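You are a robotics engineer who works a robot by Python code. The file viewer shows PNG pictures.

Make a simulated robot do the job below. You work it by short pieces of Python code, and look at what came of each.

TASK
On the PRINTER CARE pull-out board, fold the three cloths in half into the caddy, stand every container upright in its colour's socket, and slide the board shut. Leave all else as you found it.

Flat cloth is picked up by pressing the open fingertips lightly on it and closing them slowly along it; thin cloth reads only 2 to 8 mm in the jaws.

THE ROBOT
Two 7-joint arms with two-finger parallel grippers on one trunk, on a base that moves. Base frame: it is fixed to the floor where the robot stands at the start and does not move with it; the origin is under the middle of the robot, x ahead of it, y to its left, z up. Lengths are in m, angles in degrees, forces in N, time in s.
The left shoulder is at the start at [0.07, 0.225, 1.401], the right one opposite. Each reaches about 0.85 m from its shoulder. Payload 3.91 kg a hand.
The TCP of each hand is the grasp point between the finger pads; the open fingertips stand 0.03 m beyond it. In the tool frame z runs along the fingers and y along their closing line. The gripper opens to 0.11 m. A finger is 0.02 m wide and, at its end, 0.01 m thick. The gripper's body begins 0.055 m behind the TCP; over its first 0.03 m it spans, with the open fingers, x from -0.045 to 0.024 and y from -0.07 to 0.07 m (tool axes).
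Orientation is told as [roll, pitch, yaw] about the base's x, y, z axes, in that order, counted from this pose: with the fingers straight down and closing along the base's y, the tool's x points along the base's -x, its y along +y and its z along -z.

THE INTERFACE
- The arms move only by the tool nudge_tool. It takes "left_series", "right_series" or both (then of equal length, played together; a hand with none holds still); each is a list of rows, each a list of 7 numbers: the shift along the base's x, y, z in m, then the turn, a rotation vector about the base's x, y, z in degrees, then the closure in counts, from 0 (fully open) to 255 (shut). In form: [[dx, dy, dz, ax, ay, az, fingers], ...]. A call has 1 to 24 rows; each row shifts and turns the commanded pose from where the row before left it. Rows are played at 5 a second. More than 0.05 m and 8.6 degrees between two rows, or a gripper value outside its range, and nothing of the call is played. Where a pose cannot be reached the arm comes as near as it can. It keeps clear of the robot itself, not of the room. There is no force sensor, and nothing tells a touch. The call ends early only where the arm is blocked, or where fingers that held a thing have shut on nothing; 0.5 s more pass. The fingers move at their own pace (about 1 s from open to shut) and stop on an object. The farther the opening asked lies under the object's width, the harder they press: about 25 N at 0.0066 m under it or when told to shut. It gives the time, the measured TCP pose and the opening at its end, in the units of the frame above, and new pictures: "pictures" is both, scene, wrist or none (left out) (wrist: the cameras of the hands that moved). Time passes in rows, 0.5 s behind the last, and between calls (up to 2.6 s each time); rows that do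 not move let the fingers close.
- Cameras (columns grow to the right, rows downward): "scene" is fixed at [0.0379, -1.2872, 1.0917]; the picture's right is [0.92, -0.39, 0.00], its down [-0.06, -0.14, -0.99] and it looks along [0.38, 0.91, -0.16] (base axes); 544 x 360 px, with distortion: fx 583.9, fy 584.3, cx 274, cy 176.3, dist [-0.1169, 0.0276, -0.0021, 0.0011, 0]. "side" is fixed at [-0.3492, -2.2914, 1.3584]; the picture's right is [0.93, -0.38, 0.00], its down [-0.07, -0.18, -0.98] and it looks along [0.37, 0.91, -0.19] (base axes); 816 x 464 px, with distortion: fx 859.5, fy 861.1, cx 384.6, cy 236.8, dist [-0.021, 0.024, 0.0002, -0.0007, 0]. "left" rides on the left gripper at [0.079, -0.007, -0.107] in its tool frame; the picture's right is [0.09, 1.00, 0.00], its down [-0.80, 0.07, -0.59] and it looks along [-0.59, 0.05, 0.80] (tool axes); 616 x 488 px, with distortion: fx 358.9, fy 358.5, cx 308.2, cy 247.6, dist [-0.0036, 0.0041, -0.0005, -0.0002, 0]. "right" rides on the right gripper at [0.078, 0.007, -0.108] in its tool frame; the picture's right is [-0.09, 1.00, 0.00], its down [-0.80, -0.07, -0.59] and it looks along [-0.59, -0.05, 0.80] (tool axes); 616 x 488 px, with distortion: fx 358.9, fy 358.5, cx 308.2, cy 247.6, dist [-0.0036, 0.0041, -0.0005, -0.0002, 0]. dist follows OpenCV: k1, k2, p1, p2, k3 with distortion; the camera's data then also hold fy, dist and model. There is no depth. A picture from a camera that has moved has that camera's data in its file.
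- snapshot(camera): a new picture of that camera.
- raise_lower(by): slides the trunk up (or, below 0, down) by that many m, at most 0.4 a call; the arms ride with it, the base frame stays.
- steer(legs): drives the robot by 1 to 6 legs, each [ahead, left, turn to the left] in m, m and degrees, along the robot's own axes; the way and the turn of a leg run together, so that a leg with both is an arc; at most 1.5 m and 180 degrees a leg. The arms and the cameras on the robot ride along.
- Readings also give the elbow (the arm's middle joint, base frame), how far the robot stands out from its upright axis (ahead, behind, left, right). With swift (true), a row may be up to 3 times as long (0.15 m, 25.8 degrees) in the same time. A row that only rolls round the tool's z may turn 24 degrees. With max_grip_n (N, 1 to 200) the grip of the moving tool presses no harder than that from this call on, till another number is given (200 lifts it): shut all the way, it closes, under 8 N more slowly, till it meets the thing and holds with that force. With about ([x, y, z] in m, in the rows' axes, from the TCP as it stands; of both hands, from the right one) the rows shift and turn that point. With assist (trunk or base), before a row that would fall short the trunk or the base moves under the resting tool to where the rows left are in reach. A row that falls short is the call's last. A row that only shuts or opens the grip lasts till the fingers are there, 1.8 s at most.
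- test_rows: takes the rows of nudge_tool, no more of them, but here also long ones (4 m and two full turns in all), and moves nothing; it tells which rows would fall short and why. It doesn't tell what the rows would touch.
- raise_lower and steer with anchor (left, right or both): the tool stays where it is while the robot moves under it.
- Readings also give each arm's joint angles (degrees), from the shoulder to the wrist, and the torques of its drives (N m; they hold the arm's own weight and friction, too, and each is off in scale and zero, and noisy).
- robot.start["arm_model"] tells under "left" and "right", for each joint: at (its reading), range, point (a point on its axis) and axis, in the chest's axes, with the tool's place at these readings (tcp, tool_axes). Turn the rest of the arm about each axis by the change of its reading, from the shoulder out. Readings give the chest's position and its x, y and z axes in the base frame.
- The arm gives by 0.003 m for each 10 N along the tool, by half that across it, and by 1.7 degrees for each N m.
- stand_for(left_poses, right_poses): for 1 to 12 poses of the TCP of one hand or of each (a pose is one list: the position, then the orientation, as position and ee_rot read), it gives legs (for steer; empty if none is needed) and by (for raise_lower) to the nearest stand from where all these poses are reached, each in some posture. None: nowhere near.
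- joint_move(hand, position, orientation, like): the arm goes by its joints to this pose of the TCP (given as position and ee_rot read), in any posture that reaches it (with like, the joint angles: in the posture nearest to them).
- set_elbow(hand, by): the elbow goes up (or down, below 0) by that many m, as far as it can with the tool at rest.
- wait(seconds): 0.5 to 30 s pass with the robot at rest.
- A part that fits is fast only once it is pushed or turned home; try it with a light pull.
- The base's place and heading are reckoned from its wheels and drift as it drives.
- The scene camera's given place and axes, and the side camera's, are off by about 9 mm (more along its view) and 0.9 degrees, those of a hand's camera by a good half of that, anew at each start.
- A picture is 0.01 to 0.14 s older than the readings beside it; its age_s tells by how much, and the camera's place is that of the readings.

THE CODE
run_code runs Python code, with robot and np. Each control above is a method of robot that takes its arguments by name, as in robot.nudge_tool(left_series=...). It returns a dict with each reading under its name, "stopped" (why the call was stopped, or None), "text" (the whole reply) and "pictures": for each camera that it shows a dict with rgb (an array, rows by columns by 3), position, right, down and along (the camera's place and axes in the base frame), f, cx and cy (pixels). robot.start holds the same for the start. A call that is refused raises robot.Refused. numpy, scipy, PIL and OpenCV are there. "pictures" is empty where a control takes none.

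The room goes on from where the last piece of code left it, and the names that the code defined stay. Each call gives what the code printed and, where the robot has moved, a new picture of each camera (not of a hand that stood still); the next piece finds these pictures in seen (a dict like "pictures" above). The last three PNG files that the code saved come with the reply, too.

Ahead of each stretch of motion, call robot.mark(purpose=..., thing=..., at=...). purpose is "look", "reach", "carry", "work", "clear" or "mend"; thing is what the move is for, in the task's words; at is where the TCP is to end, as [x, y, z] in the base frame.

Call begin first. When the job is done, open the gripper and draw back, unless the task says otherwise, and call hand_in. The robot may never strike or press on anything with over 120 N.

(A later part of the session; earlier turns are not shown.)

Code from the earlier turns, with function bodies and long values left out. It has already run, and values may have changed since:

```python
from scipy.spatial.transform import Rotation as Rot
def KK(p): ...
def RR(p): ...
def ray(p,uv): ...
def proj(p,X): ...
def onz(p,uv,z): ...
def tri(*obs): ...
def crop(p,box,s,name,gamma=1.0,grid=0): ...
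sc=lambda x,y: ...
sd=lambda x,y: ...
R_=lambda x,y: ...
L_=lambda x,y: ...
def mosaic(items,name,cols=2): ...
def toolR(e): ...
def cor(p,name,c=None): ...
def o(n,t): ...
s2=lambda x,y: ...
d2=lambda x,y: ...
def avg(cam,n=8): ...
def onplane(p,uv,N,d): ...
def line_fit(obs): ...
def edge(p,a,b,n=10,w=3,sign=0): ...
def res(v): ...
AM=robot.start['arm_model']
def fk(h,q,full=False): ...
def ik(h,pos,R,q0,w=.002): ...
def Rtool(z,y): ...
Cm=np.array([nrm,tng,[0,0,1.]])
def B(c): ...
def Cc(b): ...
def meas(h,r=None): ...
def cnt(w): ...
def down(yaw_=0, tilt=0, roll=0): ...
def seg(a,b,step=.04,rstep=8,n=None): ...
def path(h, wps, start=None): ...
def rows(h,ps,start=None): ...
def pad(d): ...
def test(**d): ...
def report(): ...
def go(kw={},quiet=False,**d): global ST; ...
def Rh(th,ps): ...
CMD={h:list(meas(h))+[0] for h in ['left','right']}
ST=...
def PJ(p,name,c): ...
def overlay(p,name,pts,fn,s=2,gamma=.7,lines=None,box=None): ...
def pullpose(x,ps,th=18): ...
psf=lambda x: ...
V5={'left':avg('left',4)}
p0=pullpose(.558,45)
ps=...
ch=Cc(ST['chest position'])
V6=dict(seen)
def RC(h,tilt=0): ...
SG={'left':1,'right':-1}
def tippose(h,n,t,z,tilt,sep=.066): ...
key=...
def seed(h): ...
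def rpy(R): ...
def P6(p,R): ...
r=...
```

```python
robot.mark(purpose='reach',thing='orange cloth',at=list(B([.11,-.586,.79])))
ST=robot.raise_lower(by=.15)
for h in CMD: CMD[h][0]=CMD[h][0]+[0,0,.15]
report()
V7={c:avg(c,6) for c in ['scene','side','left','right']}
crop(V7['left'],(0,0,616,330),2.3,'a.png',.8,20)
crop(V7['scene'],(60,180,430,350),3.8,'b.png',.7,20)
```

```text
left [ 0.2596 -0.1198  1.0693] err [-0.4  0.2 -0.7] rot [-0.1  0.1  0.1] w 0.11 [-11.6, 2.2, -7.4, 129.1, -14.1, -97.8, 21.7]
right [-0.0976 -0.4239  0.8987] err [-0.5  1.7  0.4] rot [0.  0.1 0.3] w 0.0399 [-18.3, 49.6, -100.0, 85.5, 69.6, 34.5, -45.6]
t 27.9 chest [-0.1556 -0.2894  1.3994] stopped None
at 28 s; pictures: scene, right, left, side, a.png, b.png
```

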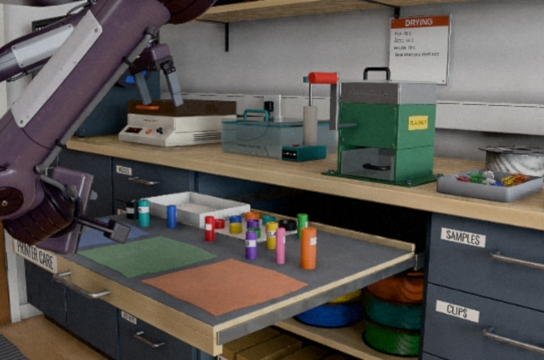

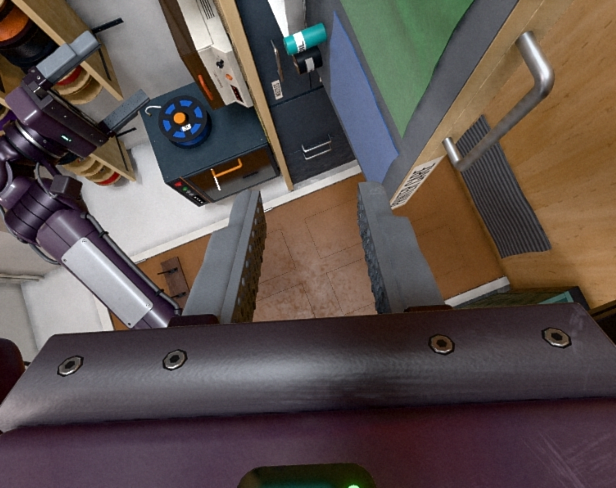

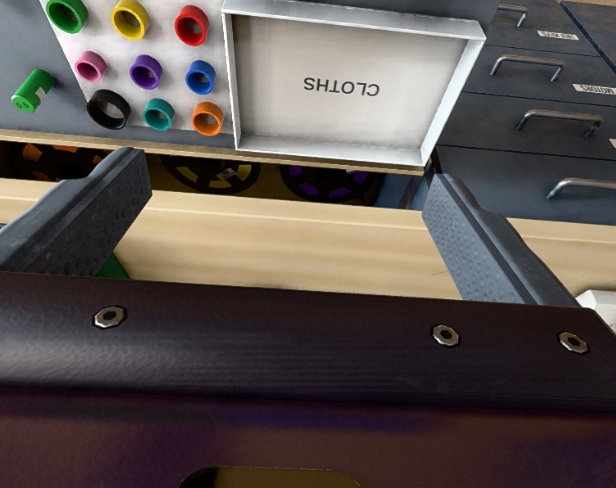

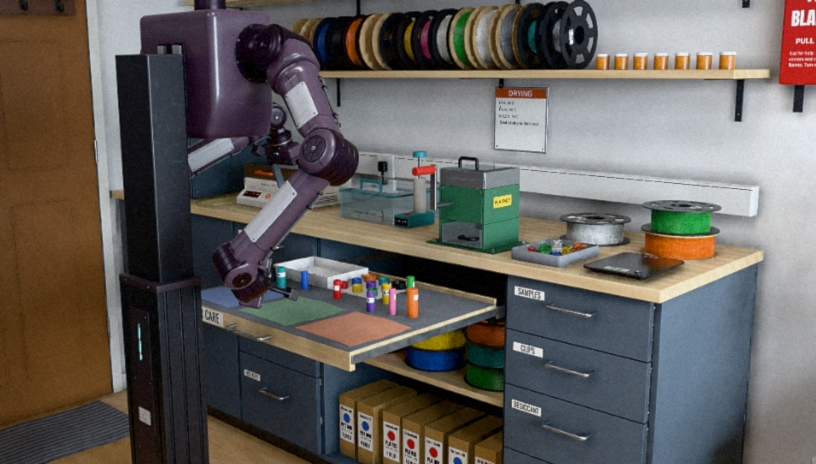

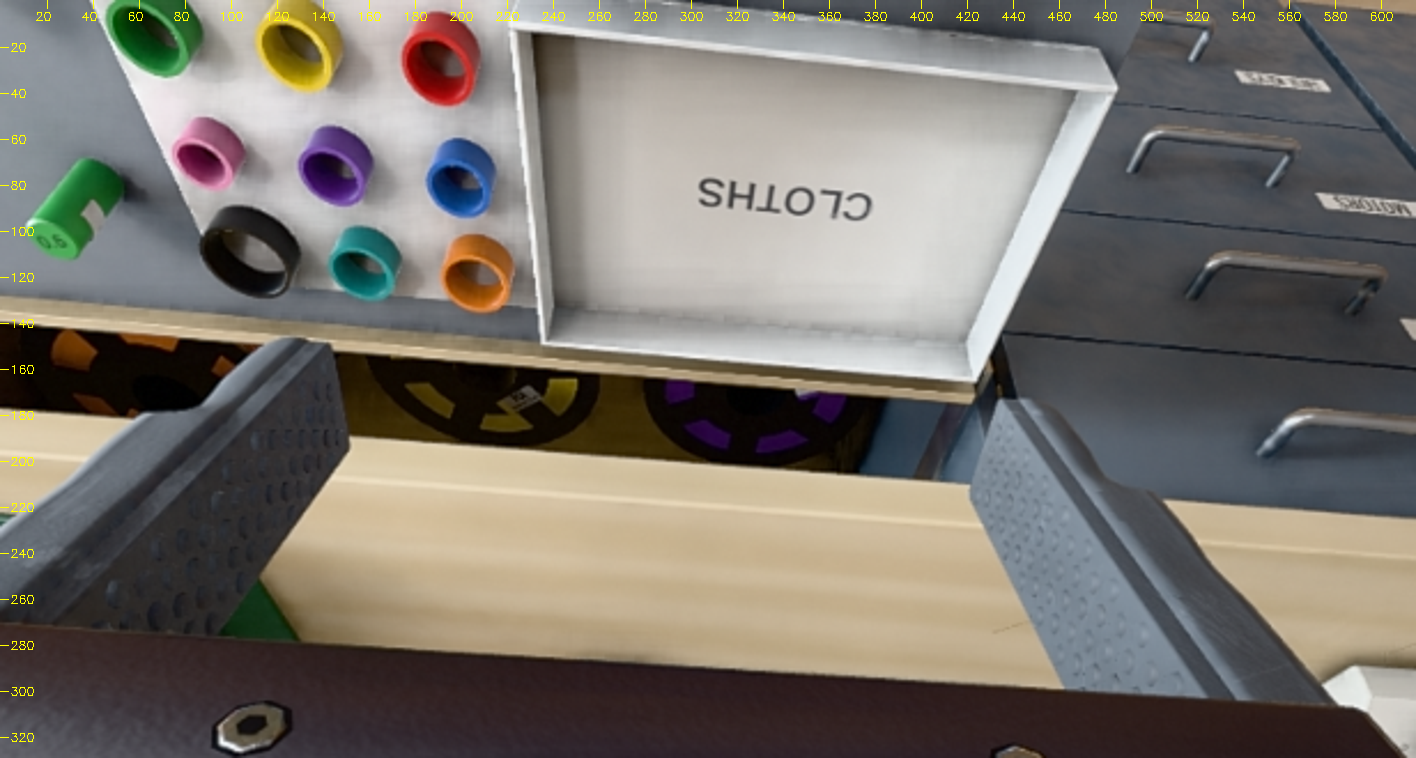

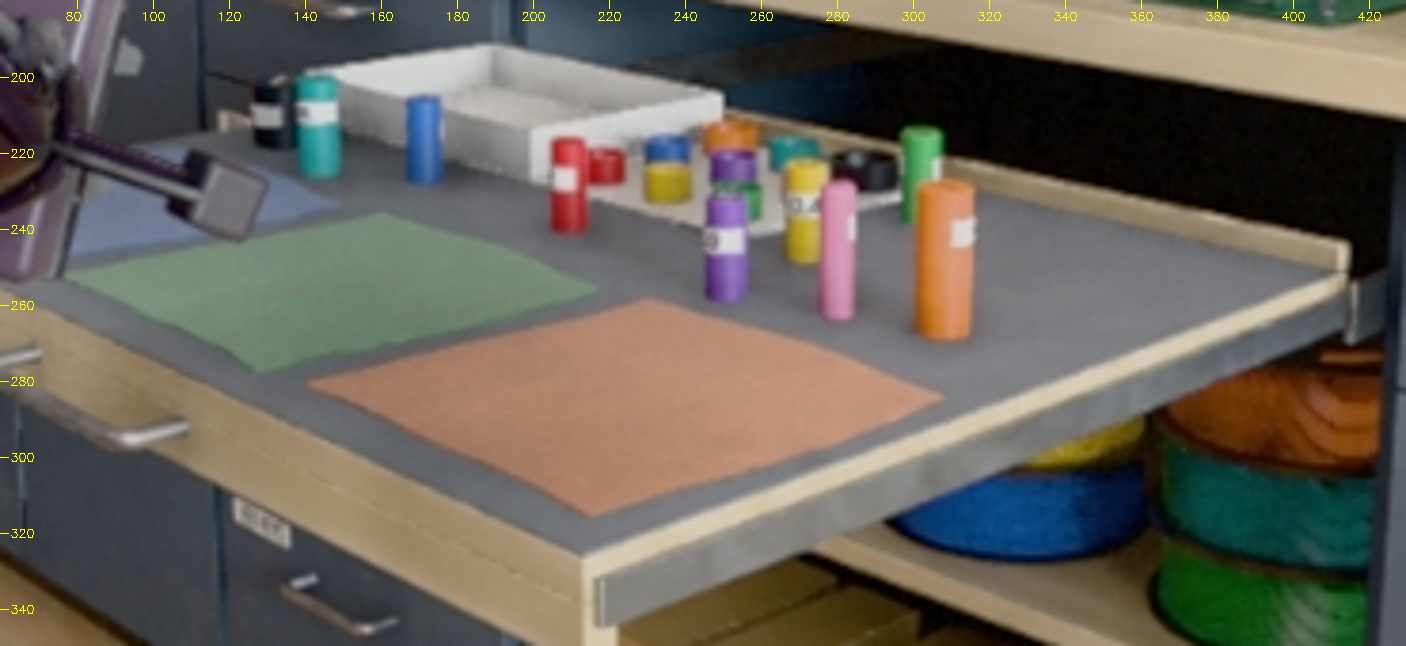

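```python
pA=cor(V6['left'],'left');pB=cor(V7['left'],'left');pS=cor(V7['scene'],'scene');pD=cor(V7['side'],'side')
f23=lambda x,y:(x/2.3-.5,y/2.3-.5); f38=lambda x,y:(60+x/3.8-.5,180+y/3.8-.5)
def T(*o):
    X,e=tri(*o);return np.round(Cc(X),4),[list(x) for x in e]
print('rim FR',T((pA,f23(424,264)),(pB,f23(511,28)),(pS,f38(533,130))))
print('rim FL',T((pA,f23(1249,335)),(pB,f23(1117,89)),(pS,f38(305,70))))
print('rim BR',T((pA,f23(495,572)),(pB,f23(541,344)),(pS,f38(723,93))))
print('rim BL',T((pB,f23(974,382)),(pS,f38(493,45))))
print('floor BR',T((pA,f23(511,518)),(pB,f23(554,309))))
print('base FL',T((pA,f23(1215,265)),(pB,f23(1097,47))))
for n,u in [('oFR',(591,517)),('oFL',(308,383)),('oBL',(649,299)),('oBR',(944,397)),('gFR',(256,372)),('gFL',(62,275)),('gBL',(381,213)),('gBR',(601,289)),('bBR',(341,205)),('board FR',(584,556))]:
    print(n,Cc(onz(pS,f38(*u),.758)))
for n,u in [('black',(272,146)),('teal',(320,174)),('blue',(425,181)),('red',(570,230)),('purple',(727,297)),('yellow',(806,259)),('pink',(838,316)),('orange',(944,334)),('green',(921,220))]:
    print(n,Cc(onz(pS,f38(*u),.758)))
```

```text
rim FR (array([ 0.3169, -0.1921,  0.7947]), [[np.float64(0.5), np.float64(1.6)], [np.float64(0.7), np.float64(-3.3)], [np.float64(0.7), np.float64(-0.3)]])
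rim FL (array([0.3138, 0.0446, 0.7968]), [[np.float64(0.7), np.float64(1.4)], [np.float64(3.1), np.float64(-4.3)], [np.float64(1.4), np.float64(-0.1)]])
rim BR (array([ 0.4719, -0.1937,  0.7953]), [[np.float64(-0.6), np.float64(0.7)], [np.float64(0.9), np.float64(-1.2)], [np.float64(0.4), np.float64(-0.2)]])
rim BL (array([0.471 , 0.0428, 0.7956]), [[np.float64(1.4), np.float64(-1.8)], [np.float64(0.9), np.float64(-0.5)]])
floor BR (array([ 0.4806, -0.1935,  0.7581]), [[np.float64(-0.1), np.float64(-0.0)], [np.float64(0.1), np.float64(0.0)]])
base FL (array([0.3174, 0.046 , 0.7594]), [[np.float64(-2.6), np.float64(1.5)], [np.float64(1.8), np.float64(-1.4)]])
oFR [ 0.0113 -0.6005  0.758 ]
oFL [ 0.0192 -0.3973  0.758 ]
oBL [ 0.2152 -0.4066  0.758 ]
oBR [ 0.2101 -0.6058  0.758 ]
gFR [ 0.0103 -0.3687  0.758 ]
gFL [ 0.019  -0.1676  0.758 ]
gBL [ 0.2151 -0.1759  0.758 ]
gBR [ 0.209  -0.3768  0.758 ]
bBR [ 0.2085 -0.1451  0.758 ]
board FR [-0.0142 -0.6265  0.758 ]
black [0.2615 0.012  0.758 ]
teal [ 0.2419 -0.0731  0.758 ]
blue [ 0.2789 -0.1314  0.758 ]
red [ 0.2708 -0.2785  0.758 ]
purple [ 0.2458 -0.4312  0.758 ]
yellow [ 0.3243 -0.4107  0.758 ]
pink [ 0.2629 -0.4921  0.758 ]
orange [ 0.2783 -0.5473  0.758 ]
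green [ 0.4293 -0.4006  0.758 ]
at 28 s; pictures: none, as the robot has not moved
```

```python
def tt(**d):
    d=pad(d);r=robot.test_rows(**{h+'_series':rows(h,v) for h,v in d.items()});print(r['text']);return 'every row' in r['text']
def both(*ws,g=None,sep=.066):
    return {h:[list(tippose(h,*w,sep=sep))+[CMD[h][2] if g is None else g] for w in ws] for h in ['left','right']}
for tc in [-.51,-.285]:
  d=both((.11,tc,.84,0),(.11,tc,.757,0),(.11,tc,.85,0),(.15,tc+.03,.90,10),(.2,tc+.1,.93,15),(.3,-.25,.93,20))
  print(tc);tt(**d)
  print('L');tt(left=d['left']);print('R');tt(right=d['right'])
```

```text
-0.51
left hand would fall short: row 1, 2, 3 (row 1: the arm would meet the robot's body; short by 0.013 m and 3.0 degrees; another posture of the arm reaches the last pose; with assist the robot looks for a place from which the rows are in reach)
L
left hand would fall short: row 1, 2, 3 (row 1: the arm would meet the robot's body; short by 0.013 m and 3.0 degrees; another posture of the arm reaches the last pose; with assist the robot looks for a place from which the rows are in reach)
R
every row is in reach
-0.285
every row is in reach
L
every row is in reach
R
every row is in reach
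at 28 s; pictures: scene, side
```

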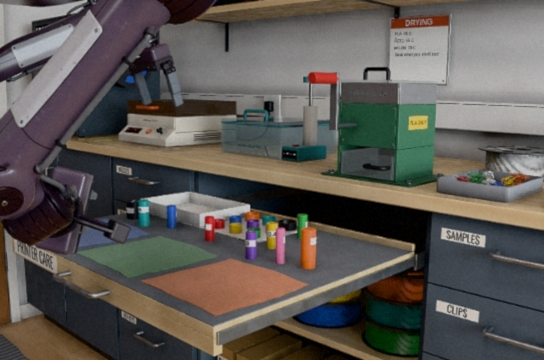

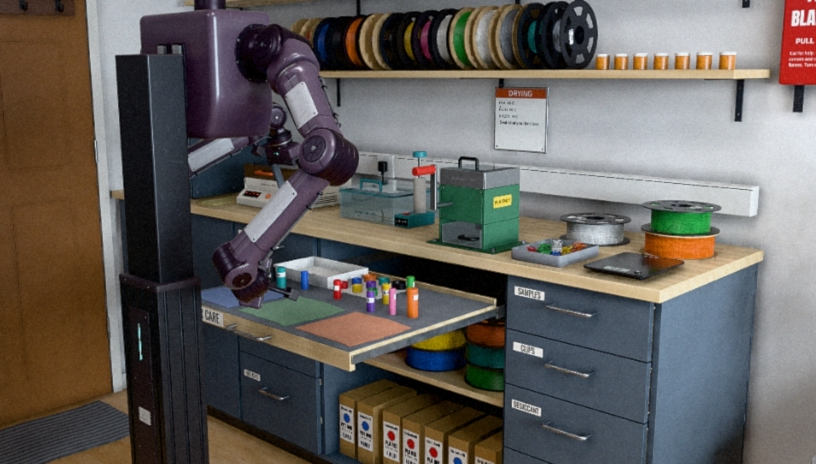

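```python
import io,contextlib
def tq(**d):
    d=pad(d);r=robot.test_rows(**{h+'_series':rows(h,v) for h,v in d.items()});return r['text'][:150]
for off_ in [-.19,-.17,-.15,-.13,-.1,.1,.13,.15,.17]:
    tc=-.289+off_
    print('pinch',off_,tq(**both((.13,-.289,.88,0),(.11,tc,.84,0),(.11,tc,.757,0),(.11,tc,.85,0),(.15,tc,.90,10),(.2,tc,.93,15))))
for off_ in [.06,.09,.12,.15,.18,.214]:
    tc=-.289+off_
    print('lay',off_,tq(**both((.13,-.289,.88,0),(.2,-.289,.93,15),(.35,tc,.93,20),(.44,tc,.89,25),(.44,tc,.84,25),(.40,tc,.80,28),(.35,tc,.775,30),(.32,tc,.86,25))))
```

```text
pinch -0.19 left hand would fall short: row 1, 2 (row 1: the arm would meet the robot's body; short by 0.203 m and 81.0 degrees; another posture of the arm reache
pinch -0.17 left hand would fall short: row 1, 2 (row 1: the arm would meet the robot's body; short by 0.203 m and 81.0 degrees; another posture of the arm reache
pinch -0.15 left hand would fall short: row 1, 2 (row 1: the arm would meet the robot's body; short by 0.203 m and 81.0 degrees; another posture of the arm reache
pinch -0.13 left hand would fall short: row 1, 2 (row 1: the arm would meet the robot's body; short by 0.203 m and 81.0 degrees; another posture of the arm reache
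pinch -0.1 left hand would fall short: row 1, 2 (row 1: the arm would meet the robot's body; short by 0.203 m and 81.0 degrees; another posture of the arm reache
pinch 0.1 left hand would fall short: row 1, 2, 3 (row 1: the arm would meet the robot's body; short by 0.203 m and 81.0 degrees; another posture of the arm rea
pinch 0.13 left hand would fall short: row 1, 2, 3 (row 1: the arm would meet the robot's body; short by 0.203 m and 81.0 degrees; another posture of the arm rea
pinch 0.15 left hand would fall short: row 1, 2, 3 (row 1: the arm would meet the robot's body; short by 0.203 m and 81.0 degrees; another posture of the arm rea
pinch 0.17 left hand would fall short: row 1, 2, 3 (row 1: the arm would meet the robot's body; short by 0.203 m and 81.0 degrees; another posture of the arm rea
lay 0.06 left hand would fall short: row 1, 2, 3, 4 (row 1: the arm would meet the robot's body; short by 0.203 m and 81.0 degrees; another posture of the arm 
lay 0.09 left hand would fall short: row 1, 2, 3, 4 (row 1: the arm would meet the robot's body; short by 0.203 m and 81.0 degrees; another posture of the arm 
lay 0.12 left hand would fall short: row 1, 2, 3, 4 (row 1: the arm would meet the robot's body; short by 0.203 m and 81.0 degrees; another posture of the arm 
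lay 0.15 left hand would fall short: row 1, 2, 3, 4 (row 1: the arm would meet the robot's body; short by 0.203 m and 81.0 degrees; another posture of the arm 
lay 0.18 left hand would fall short: row 1, 2, 3 (row 1: the arm would meet the robot's body; short by 0.203 m and 81.0 degrees; another posture of the arm rea
lay 0.214 left hand would fall short: row 1, 2, 3 (row 1: the arm would meet the robot's body; short by 0.203 m and 81.0 degrees; another posture of the arm rea
at 28 s; pictures: scene, side
```

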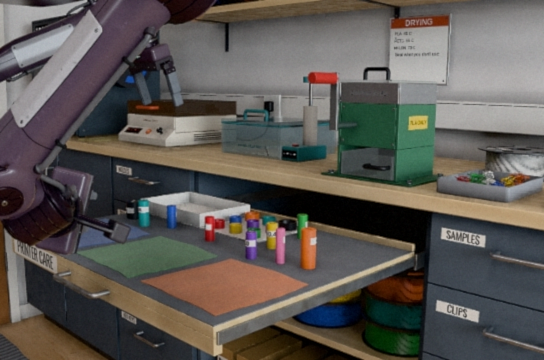

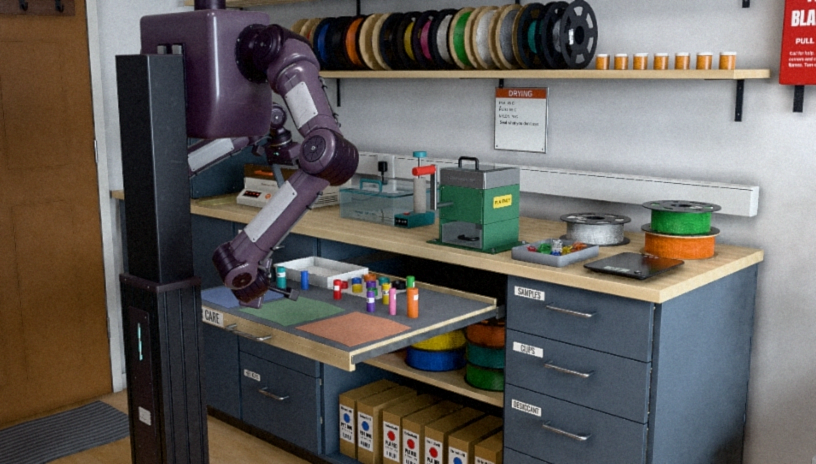

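```python
def tq(**d):
    d=pad(d);r=robot.test_rows(**{h+'_series':rows(h,v) for h,v in d.items()});return ' | '.join(l[:120] for l in r['text'].split('\n'))
for off_ in [-.19,-.17,-.15,-.13,-.1,.1,.13,.15,.17]:
    tc=-.289+off_
    print('pinch',off_,tq(**both((.13,-.289,.86,15),(.11,tc,.82,0),(.11,tc,.757,0),(.11,tc,.83,5),(.15,tc,.90,15),(.2,tc,.93,20))))
for off_ in [.06,.09,.12,.15,.18,.214]:
    tc=-.289+off_
    print('lay',off_,tq(**both((.13,-.289,.86,15),(.2,-.289,.93,20),(.35,tc,.93,20),(.44,tc,.89,25),(.44,tc,.84,25),(.40,tc,.80,28),(.35,tc,.775,30),(.32,tc,.86,25))))
```

```text
pinch -0.19 every row is in reach
pinch -0.17 every row is in reach
pinch -0.15 every row is in reach
pinch -0.13 every row is in reach
pinch -0.1 every row is in reach
pinch 0.1 every row is in reach
pinch 0.13 every row is in reach
pinch 0.15 every row is in reach
pinch 0.17 every row is in reach
lay 0.06 every row is in reach
lay 0.09 every row is in reach
lay 0.12 every row is in reach
lay 0.15 right hand would fall short: row 5 (row 5: the arm would meet the robot's body; short by 0.02 m and 0.0 degrees; the las
lay 0.18 right hand would fall short: row 4, 5, 6, 7 (row 4: the arm would meet the robot's body; short by 0.024 m and 1.0 degree
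lay 0.214 right hand would fall short: row 3, 4, 5, 6, 7, 8 (row 3: the arm would meet the robot's body; short by 0.022 m and 0.0
at 28 s; pictures: scene, side
```

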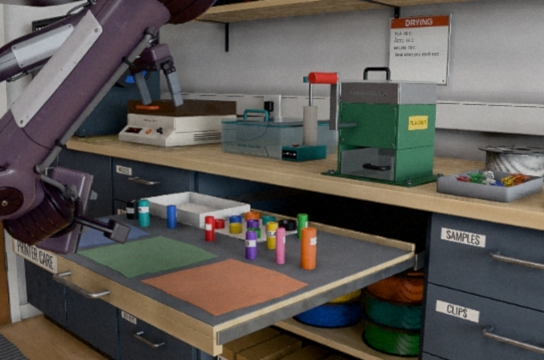

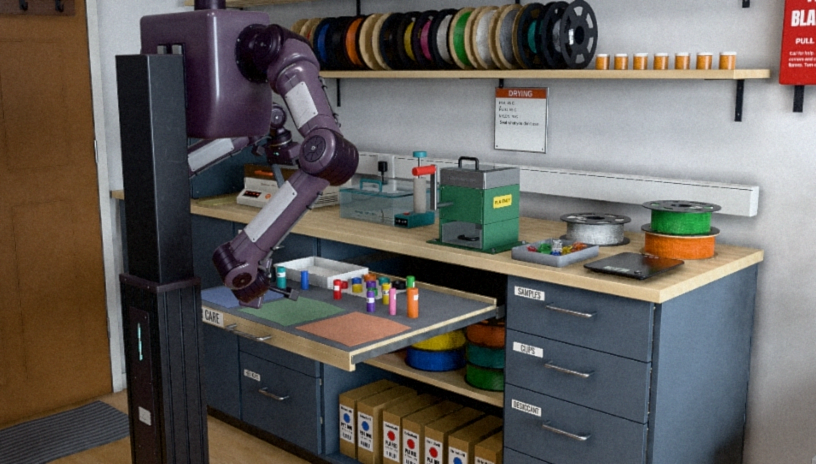

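```python
for tc in [-.5,-.515,-.53]:
    print('pinch',tc,tq(**both((.11,tc,.83,10),(.11,tc,.79,0),(.11,tc,.757,0),(.11,tc,.83,5),(.13,tc,.89,15),(.17,tc+.1,.92,20))))
    print('pinch',tc,tq(**both((.14,tc+.1,.86,15),(.11,tc,.80,0),(.11,tc,.757,0),(.11,tc,.83,5),(.13,tc,.89,15),(.17,tc+.1,.92,20))))
```

```text
pinch -0.5 left hand would fall short: row 2, 3 (row 2: the arm would meet the robot's body; short by 0.007 m and 2.0 degrees; anot
pinch -0.5 left hand would fall short: row 2, 3 (row 2: the arm would meet the robot's body; short by 0.004 m and 0.0 degrees; anot
pinch -0.515 left hand would fall short: row 2, 3, 4 (row 2: the arm would meet the robot's body; short by 0.03 m and 7.0 degrees; an
pinch -0.515 left hand would fall short: row 2, 3, 4 (row 2: the arm would meet the robot's body; short by 0.016 m and 2.0 degrees; a
pinch -0.53 left hand would fall short: row 1, 2, 3, 4, 5 (row 1: the arm would meet the robot's body; short by 0.01 m and 2.0 degre
pinch -0.53 left hand would fall short: row 2, 3, 4, 5 (row 2: the arm would meet the robot's body; short by 0.03 m and 4.0 degrees;
at 28 s; pictures: scene, side
```

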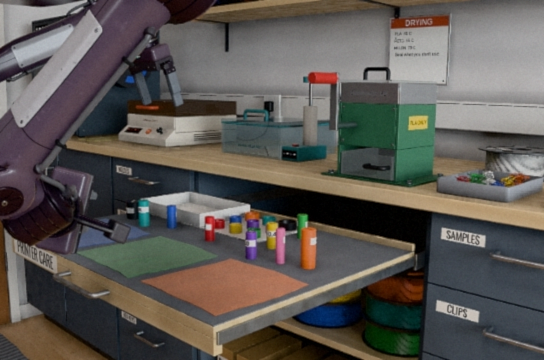

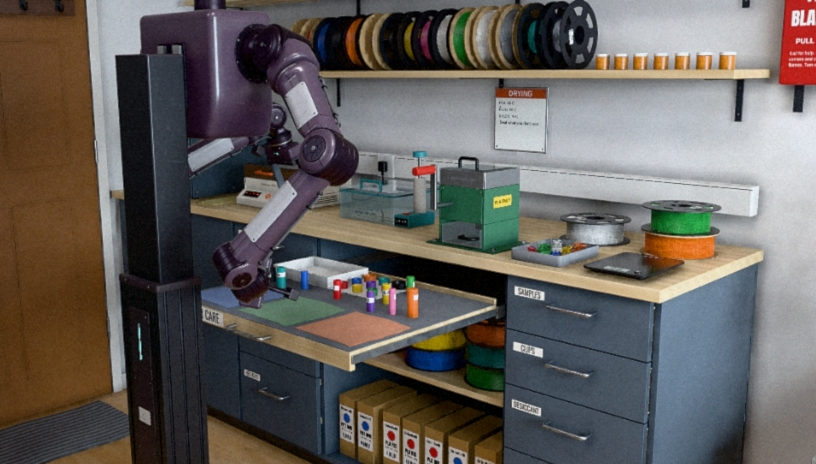

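```python
def sync():
    for h in CMD: CMD[h]=list(meas(h))+[CMD[h][2]]
def drive(a,l,t=0):
    global ST
    old={h:meas(h) for h in CMD}
    ST=robot.steer(legs=[[a,l,t]])
    for h in CMD:
        p,R=meas(h);CMD[h]=[CMD[h][0]+p-old[h][0],R@old[h][1].T@CMD[h][1],CMD[h][2]]
    print(ST['robot x, y, heading'],ST['stopped']);report()
def dense(d,step=.04,rstep=8,n=None):
    # d: hand -> waypoints (same count); returns equal-length row poses
    out={h:[] for h in d};cur={h:CMD[h] for h in d}
    for i in range(len(next(iter(d.values())))):
        st=step[i] if isinstance(step,list) else step
        k=max(len(seg(cur[h],d[h][i],st,rstep)) for h in d)
        for h in d: out[h]+=seg(cur[h],d[h][i],n=k);cur[h]=d[h][i]
    return out
def tgo(d,kw={}):
    n=len(next(iter(d.values())))
    dd=d if n<=24 else {h:[v[i] for i in np.unique(np.linspace(0,n-1,24).round().astype(int))] for h,v in d.items()}
    s=tq(**dd)
    if 'every row' in s: return go(kw=kw,**d)
    print('NOT RUN',s);return False
robot.mark(purpose='reach',thing='orange cloth',at=list(B([.11,-.578,.79])))
drive(0,-.07)
d=dense(both((.11,-.512,.84,9),g=cnt(.05)))
print(len(d['left']));tgo(d)
```

```text
[-0.0012, -0.394, 23.9] None
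left [ 0.2592 -0.1919  1.0701] err [-0.4  0.2 -0.7] rot [-0.1  0.1  0.1] w 0.11 [-11.5, 2.2, -7.5, 129.2, -14.1, -97.9, 21.7]
right [-0.0976 -0.4963  0.8987] err [-0.5  1.7  0.4] rot [0.  0.1 0.3] w 0.0399 [-18.3, 49.7, -100.0, 85.5, 69.6, 34.5, -45.6]
t 29.5 chest [-0.1559 -0.3623  1.3994] stopped None
12
left [ 0.1038 -0.4434  0.8675] err [-1.5  2.6 -2.1] rot [-0.1  0.2  0.2] w 0.0504 [10.6, 8.4, -69.0, 90.3, -33.1, -81.6, 12.2]
right [ 0.1042 -0.5744  0.8703] err [-1.1  3.6  0.7] rot [0.3 0.2 0. ] w 0.05 [11.5, 62.1, -67.1, 116.8, -37.6, -50.7, 19.5]
t 33.5 chest [-0.1542 -0.3609  1.3994] stopped None
at 34 s; pictures: scene, right, left, side
```

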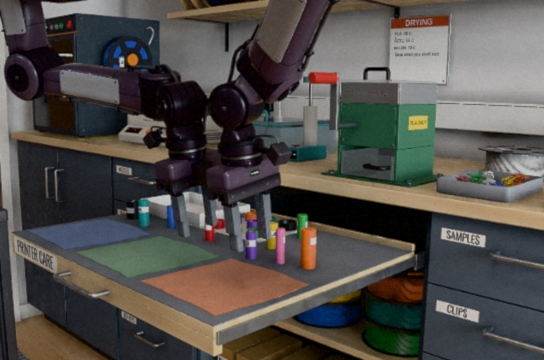

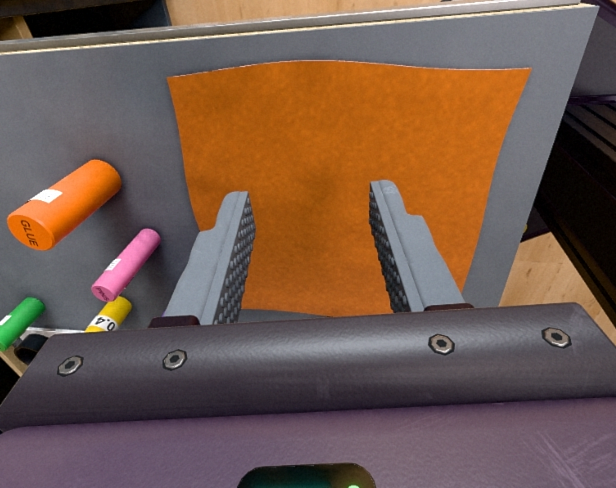

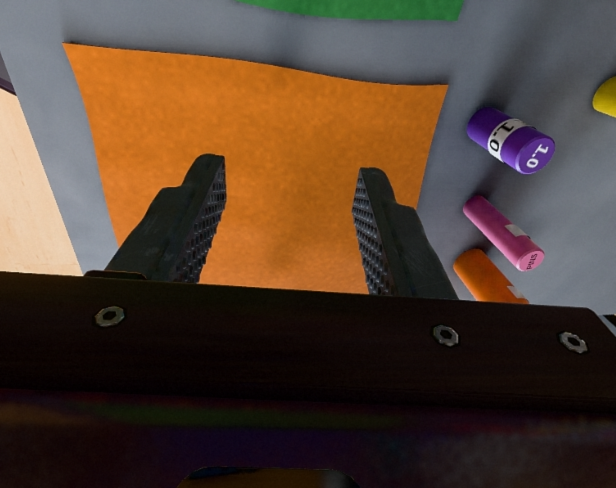

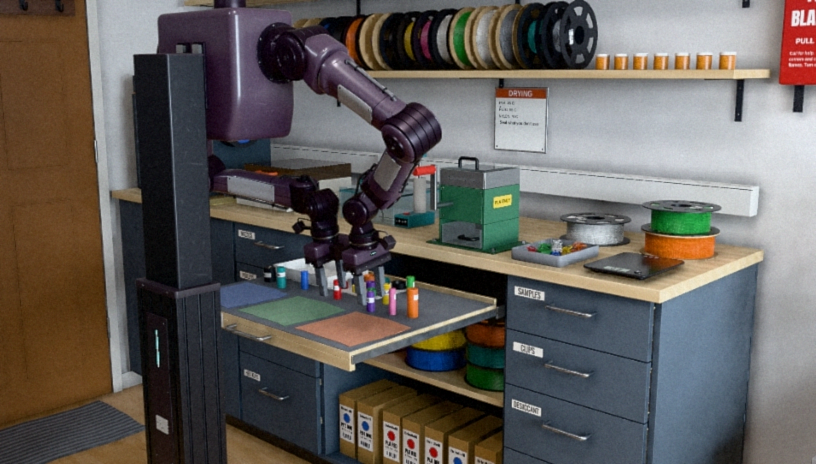

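```python
V8={c:avg(c,4) for c in ['scene','side','left','right']};S8=ST
pL=cor(V8['left'],'left');pR=cor(V8['right'],'right');pS=cor(V8['scene'],'scene')
for n,p,u in [('FL',pL,(63,43)),('BL',pL,(447.5,85)),('BR',pR,(167,77.5)),('FR',pR,(531.5,68.5)),('gBR',pL,(458,20)),('board FR',pR,(595,6))]:
    print(n,Cc(onz(p,u,.758)))
print('pink top',T((pL,(531,260)),(pR,(103,293)),(pS,f38(840,184))))
mosaic([(V8['left'],(430,90,616,310),3.5,.8,20),(V8['right'],(0,140,186,360),3.5,.8,20)],'a.png')
for h in ['left','right']:
    p,R=meas(h);pts=[p+R@np.array([0,y,.03]) for y in(-.03,.03)]
    print(PJ(V8['scene'],'scene',pts),PJ(V8['side'],'side',pts))
mosaic([(V8['scene'],(160,190,290,270),8,.7,10),(V8['side'],(290,250,420,330),8,.7,10)],'b.png',1)
```

```text
FL [ 0.0095 -0.4112  0.758 ]
BL [ 0.2082 -0.4183  0.758 ]
BR [ 0.2042 -0.6147  0.758 ]
FR [ 0.0049 -0.6078  0.758 ]
gBR [ 0.2032 -0.3868  0.758 ]
board FR [-0.0151 -0.6325  0.758 ]
pink top (array([ 0.2576, -0.4979,  0.8246]), [[np.float64(2.0), np.float64(2.3)], [np.float64(1.1), np.float64(2.1)], [np.float64(0.2), np.float64(1.1)]])
[[184.3913 236.2754]
 [211.2925 225.1723]] [[323.8919 294.7439]
 [341.8927 286.4918]]
[[264.6383 237.721 ]
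 [237.1786 250.5515]] [[380.0679 294.671 ]
 [361.9334 303.4464]]
at 34 s; pictures: a.png, b.png
```

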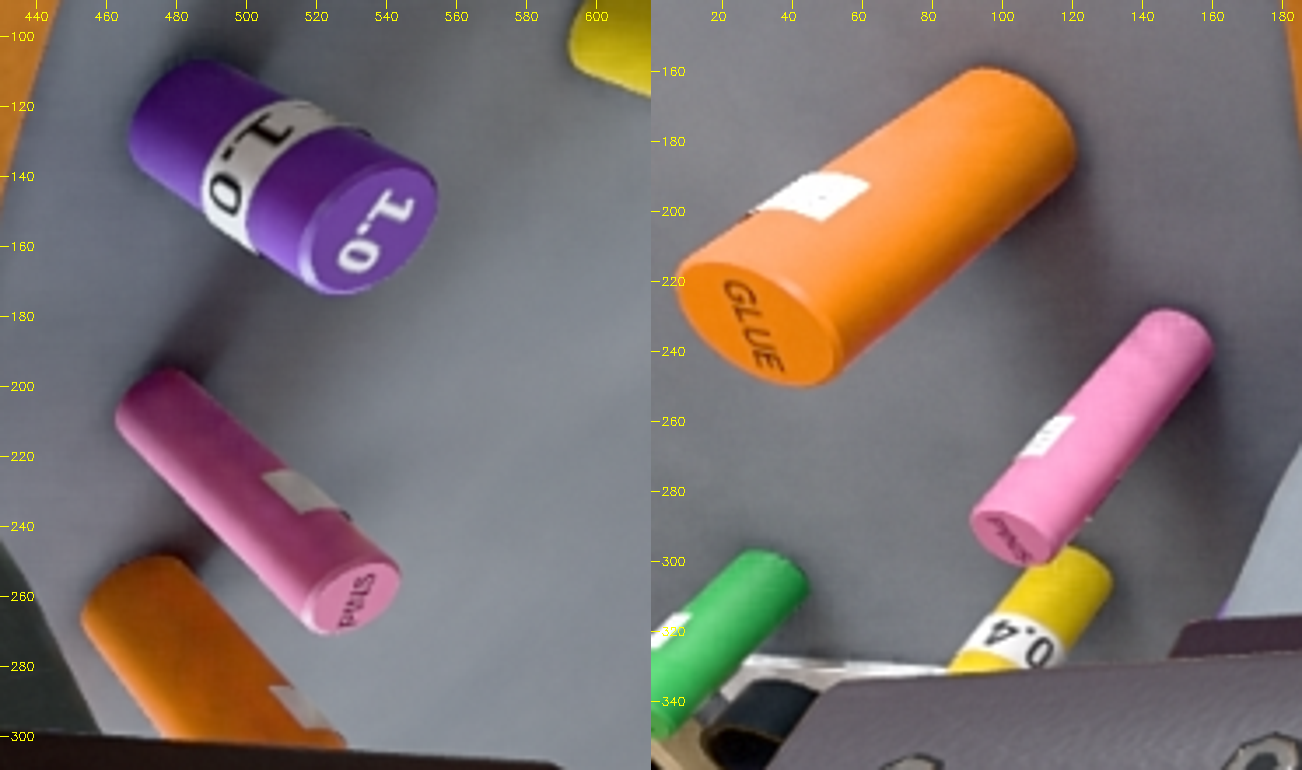

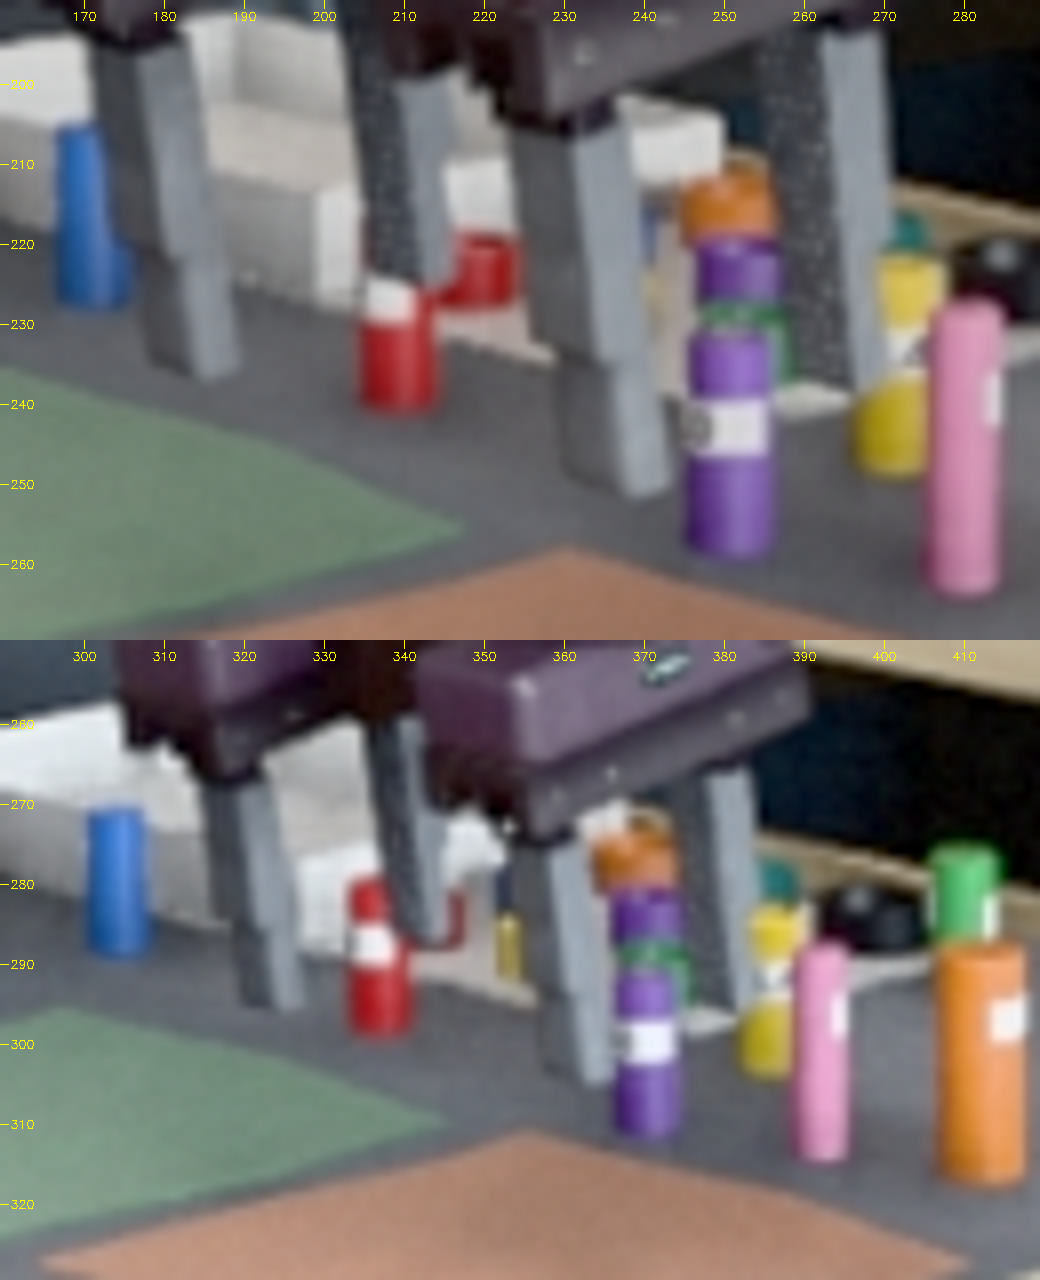

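```python
def pair(n,t,z,tilt=0,yaw_=0,g=None,sep=.066,dz={'left':0,'right':0}):
    out={}
    Y=Rot.from_euler('z',yaw_,degrees=True).as_matrix()
    for h in ['left','right']:
        R=Y@RC(h,tilt);tip=np.array([n,t,z+dz[h]])+Y@np.array([0,SG[h]*sep,0])
        out[h]=[tip-.03*R[:,2],R,CMD[h][2] if g is None else g]
    return out
def seq(*ps): return {h:[p[h] for p in ps] for h in ['left','right']}
def st():
    for h in ['left','right']:
        p,R=meas(h);tip=p+.03*R[:,2];print(' ',h,'tip',tip,'err',np.round((p-CMD[h][0])*1000,1),'w',ST[h+'_gripper_width'],ST[h+'_joint torques'])
sync()
cn,ct,cy=.1067,-.513,-1.7
d=dense(seq(pair(cn,ct,.80,0,cy),pair(cn,ct,.772,0,cy),pair(cn,ct,.762,0,cy)),step=[.025,.02,.01])
tgo(d);st()
for z in [.759,.757]:
    go(quiet=True,**seq(pair(cn,ct,z,0,cy)));print(z);st()
```

```text
left [ 0.1096 -0.4474  0.7929] err [ 0.9 -0.4  0.9] rot [ 0.1 -0.1  0. ] w 0.0504 [11.4, 1.6, -64.6, 70.1, -33.7, -70.5, 4.6]
right [ 0.105  -0.5798  0.7923] err [ 0.3 -0.8  0.3] rot [0.  0.1 0.1] w 0.05 [14.1, 51.1, -68.7, 97.1, -43.1, -42.9, 18.8]
t 35.6 chest [-0.1539 -0.3609  1.3992] stopped None
  left tip [ 0.1097 -0.4474  0.7629] err [ 0.9 -0.4  0.9] w 0.0504 [7.18, -7.58, 1.62, 6.66, 0.05, -0.09, 0.02]
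  right tip [ 0.105  -0.5798  0.7623] err [ 0.3 -0.8  0.3] w 0.05 [7.09, 5.87, 3.04, 5.49, 0.0, -0.13, 0.05]
0.759
  left tip [ 0.1097 -0.4472  0.7617] err [ 1.  -0.3  2.7] w 0.0504 [6.8, -7.2, 1.28, 6.0, 0.13, 0.25, -0.01]
  right tip [ 0.1051 -0.5799  0.7615] err [ 0.4 -0.9  2.5] w 0.05 [6.3, 5.34, 2.76, 4.94, -0.07, 0.12, 0.07]
0.757
  left tip [ 0.1098 -0.4474  0.7615] err [ 1.  -0.4  4.5] w 0.0504 [5.82, -6.4, 0.83, 4.62, 0.17, 0.68, 0.0]
  right tip [ 0.1052 -0.5799  0.7613] err [ 0.4 -0.9  4.3] w 0.05 [5.63, 4.13, 2.17, 3.47, 0.26, 0.34, 0.02]
at 36 s; pictures: scene, right, left, side
```

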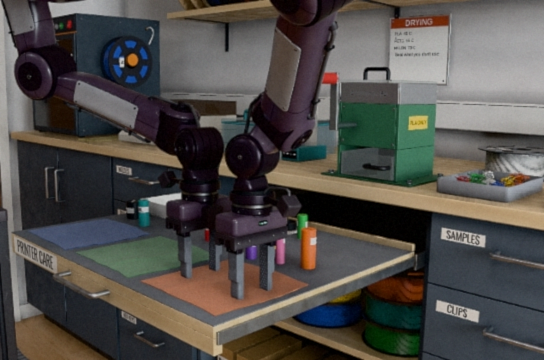

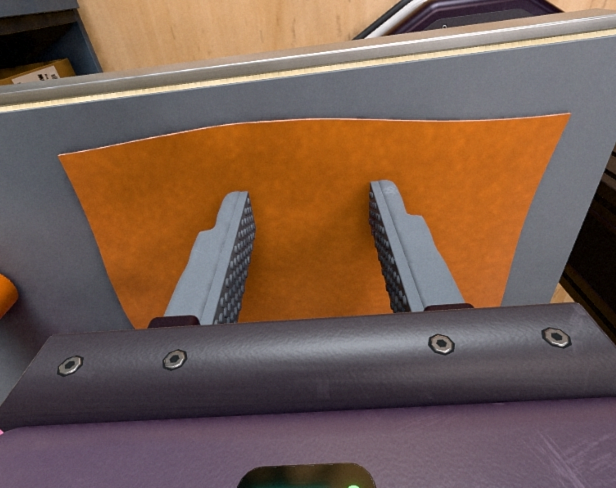

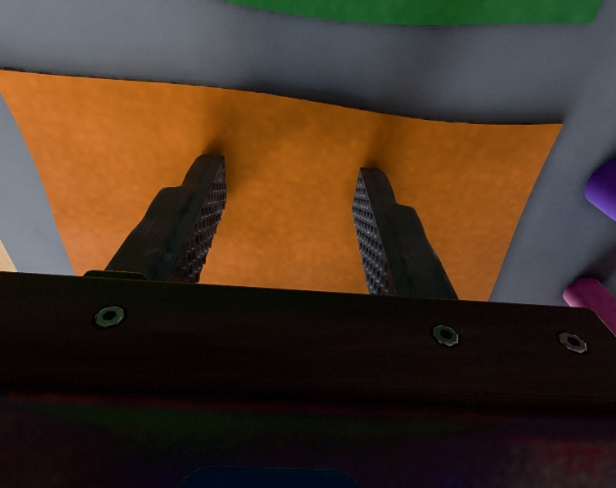

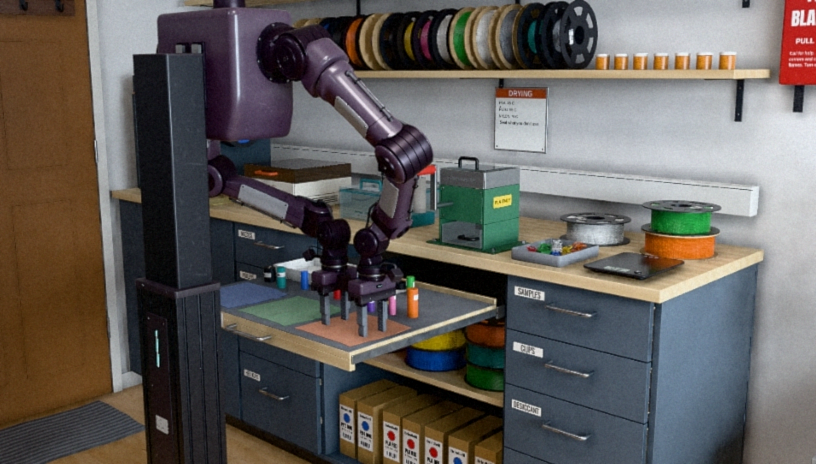

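```python
robot.mark(purpose='work',thing='orange cloth',at=list(B([cn,ct-.066,.792])))
d=dense(seq(pair(cn,ct,.758,0,cy)))
d=seq(*[pair(cn,ct,.758,0,cy,g=g) for g in np.linspace(cnt(.05),255,11)[1:]],pair(cn,ct,.758,0,cy,g=255),pair(cn,ct,.758,0,cy,g=255))
go(kw=dict(max_grip_n=25),quiet=True,**d);st();print(ST['stopped'])
```

```text
t: 38.2
left_position: [0.2823, -0.3656, 0.7917]
left_ee_rot: [-0.1, 0.4, -67.8]
left_gripper_width: 0.0328
left_joint angles: [11.5, 1.0, -64.4, 69.3, -33.8, -70.6, 4.4]
left_joint torques: [6.75, -7.88, 1.21, 6.45, 0.14, 0.08, -0.05]
left_elbow: [0.042, -0.141, 1.107]
right_position: [0.3322, -0.4868, 0.7916]
right_ee_rot: [0.1, -0.1, 112.3]
right_gripper_width: 0.0353
right_joint angles: [14.2, 51.0, -68.6, 96.8, -43.1, -42.7, 18.7]
right_joint torques: [5.9, 5.67, 2.81, 5.28, 0.05, -0.1, 0.08]
right_elbow: [0.298, -0.748, 1.204]
left joints allow a turn about the tool's z of: [250.0, -130.0]
right joints allow a turn about the tool's z of: [280.0, -230.0]
trunk travel left (down, up): [-0.894, 0.046]
robot x, y, heading: [-0.0013, -0.3938, 23.9]
stands out: [0.33, 0.26, 0.29, 0.52]
chest position: [0.0054, -0.3922, 1.399]
chest axes: [[0.9143, 0.405, -0.0023], [-0.405, 0.9143, 0.0015], [0.0027, -0.0004, 1.0]]
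stopped in row 3 (right hand): the held thing left the tool; the commanded pose is now the measured one
  left tip [ 0.11   -0.4484  0.7617] err [ 1.4 -1.6  3.7] w 0.0328 [6.75, -7.88, 1.21, 6.45, 0.14, 0.08, -0.05]
  right tip [ 0.1066 -0.5796  0.7616] err [ 1.9 -0.7  3.6] w 0.0353 [5.9, 5.67, 2.81, 5.28, 0.05, -0.1, 0.08]
stopped in row 3 (right hand): the held thing left the tool; the commanded pose is now the measured one
at 38 s; pictures: scene, right, left, side
```

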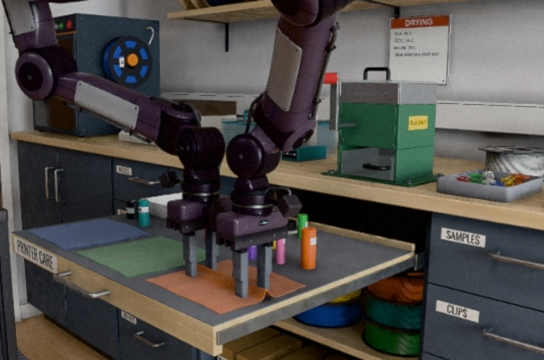

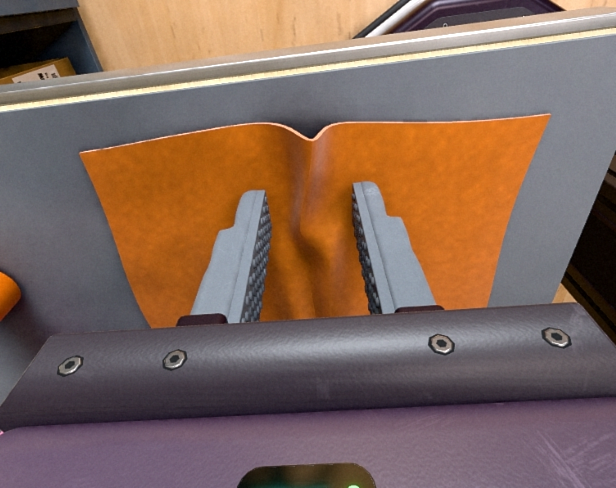

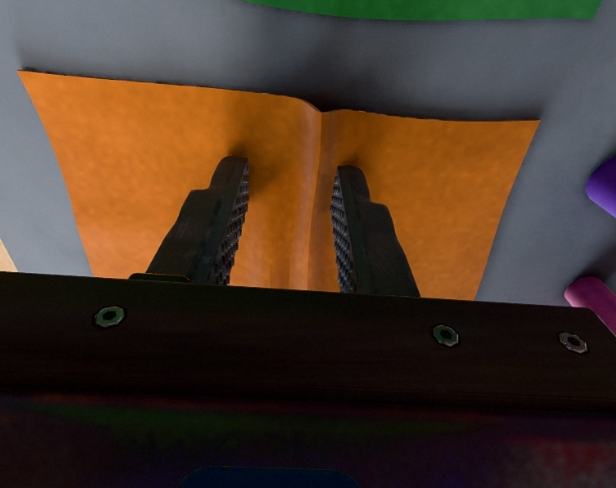

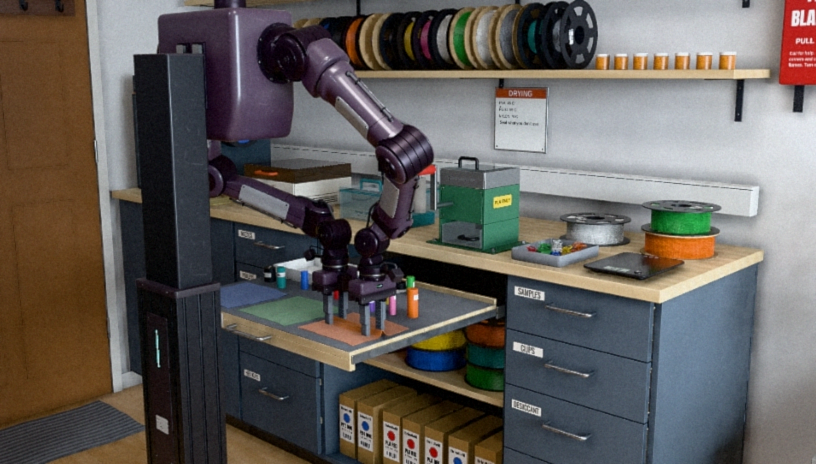

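```python
def pinch(press=.0025,rate=14,first=True):
    for k in range(6):
        w=max(ST[h+'_gripper_width'] for h in CMD)
        if not first or k>0: sync()
        g0=cnt(w);gs=list(np.arange(g0+rate,255,rate))+[255,255,255]
        dzz=press if (not first or k>0) else 0
        d={h:[[CMD[h][0]-[0,0,dzz],CMD[h][1],g] for g in gs] for h in CMD}
        global_stop=None
        with contextlib.redirect_stdout(io.StringIO()): ok=go(quiet=True,**d)
        print(ST['stopped']);st()
        if ok: break
pinch(first=False)
```

```text
stopped in row 3 (right hand): the held thing left the tool; the commanded pose is now the measured one
  left tip [ 0.1095 -0.4493  0.7619] err [-0.4 -0.8  2.7] w 0.0153 [6.54, -7.14, 1.42, 6.49, 0.14, 0.0, -0.05]
  right tip [ 0.1065 -0.5791  0.7617] err [-0.   0.4  2.6] w 0.0176 [6.45, 5.71, 3.2, 5.2, 0.19, -0.2, 0.01]
None
  left tip [ 0.1102 -0.4494  0.7616] err [ 0.4 -0.1  2.2] w 0.0029 [5.92, -5.29, 0.81, 5.27, 0.15, 0.05, 0.04]
  right tip [ 0.1068 -0.5789  0.7614] err [0.3 0.2 2.2] w 0.0088 [5.68, 5.26, 2.46, 3.82, 0.24, 0.01, 0.02]
at 47 s; pictures: scene, right, left, side
```

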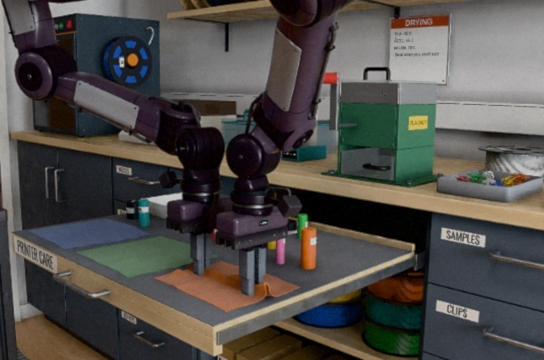

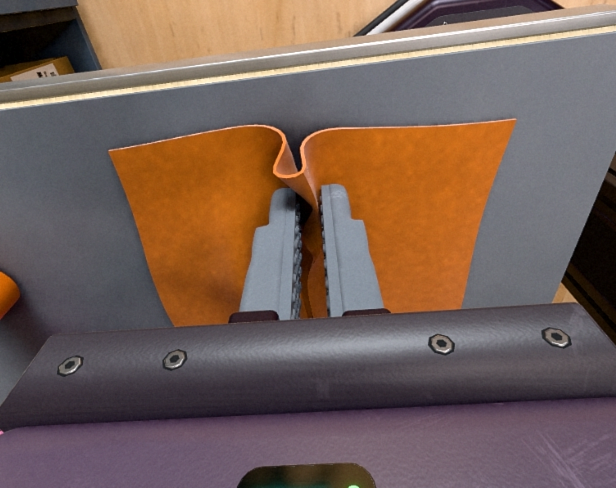

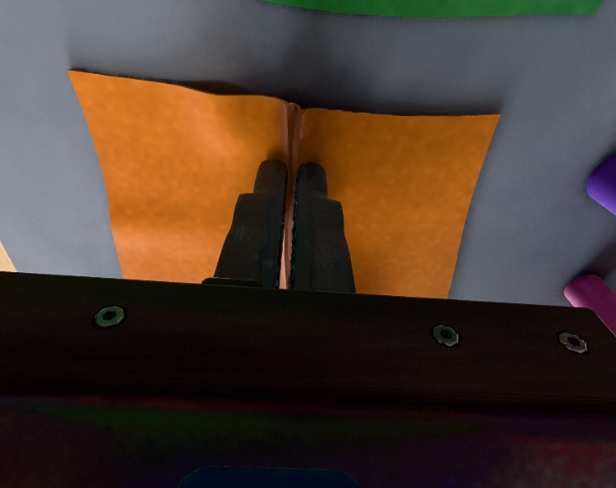

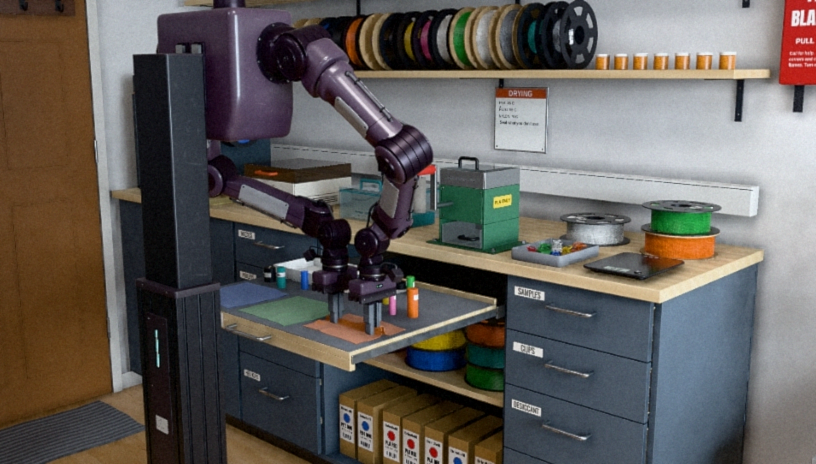

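```python
robot.mark(purpose='carry',thing='orange cloth',at=list(B([.15,-.55,.96])))
d=dense(seq(pair(.1085,ct,.785,0,cy,sep=.065),pair(.11,ct,.84,6,cy,sep=.065),pair(.125,ct+.01,.895,14,0,sep=.065),pair(.15,ct+.04,.93,20,0,sep=.065)),step=[.012,.02,.025,.025])
tgo(d);st()
```

```text
left [ 0.1409 -0.4083  0.9586] err [ 1.2 -0.3  0.4] rot [-0.1 -0.1 -0.1] w 0.0029 [12.3, 15.8, -66.5, 109.3, -35.5, -91.9, 12.8]
right [ 0.1406 -0.5384  0.9585] err [ 0.9 -0.4  0.3] rot [ 0.  -0.1  0.1] w 0.0086 [14.8, 62.2, -62.3, 130.5, -45.0, -62.7, 28.3]
t 49.7 chest [-0.154  -0.3605  1.3992] stopped None
  left tip [ 0.1512 -0.4084  0.9304] err [ 1.2 -0.3  0.4] w 0.0029 [6.44, -4.67, 2.65, 7.15, 0.48, -0.13, -0.03]
  right tip [ 0.1509 -0.5383  0.9303] err [ 0.9 -0.4  0.3] w 0.0086 [6.38, 6.13, 3.27, 6.15, 0.5, -0.3, 0.0]
at 50 s; pictures: scene, right, left, side
```

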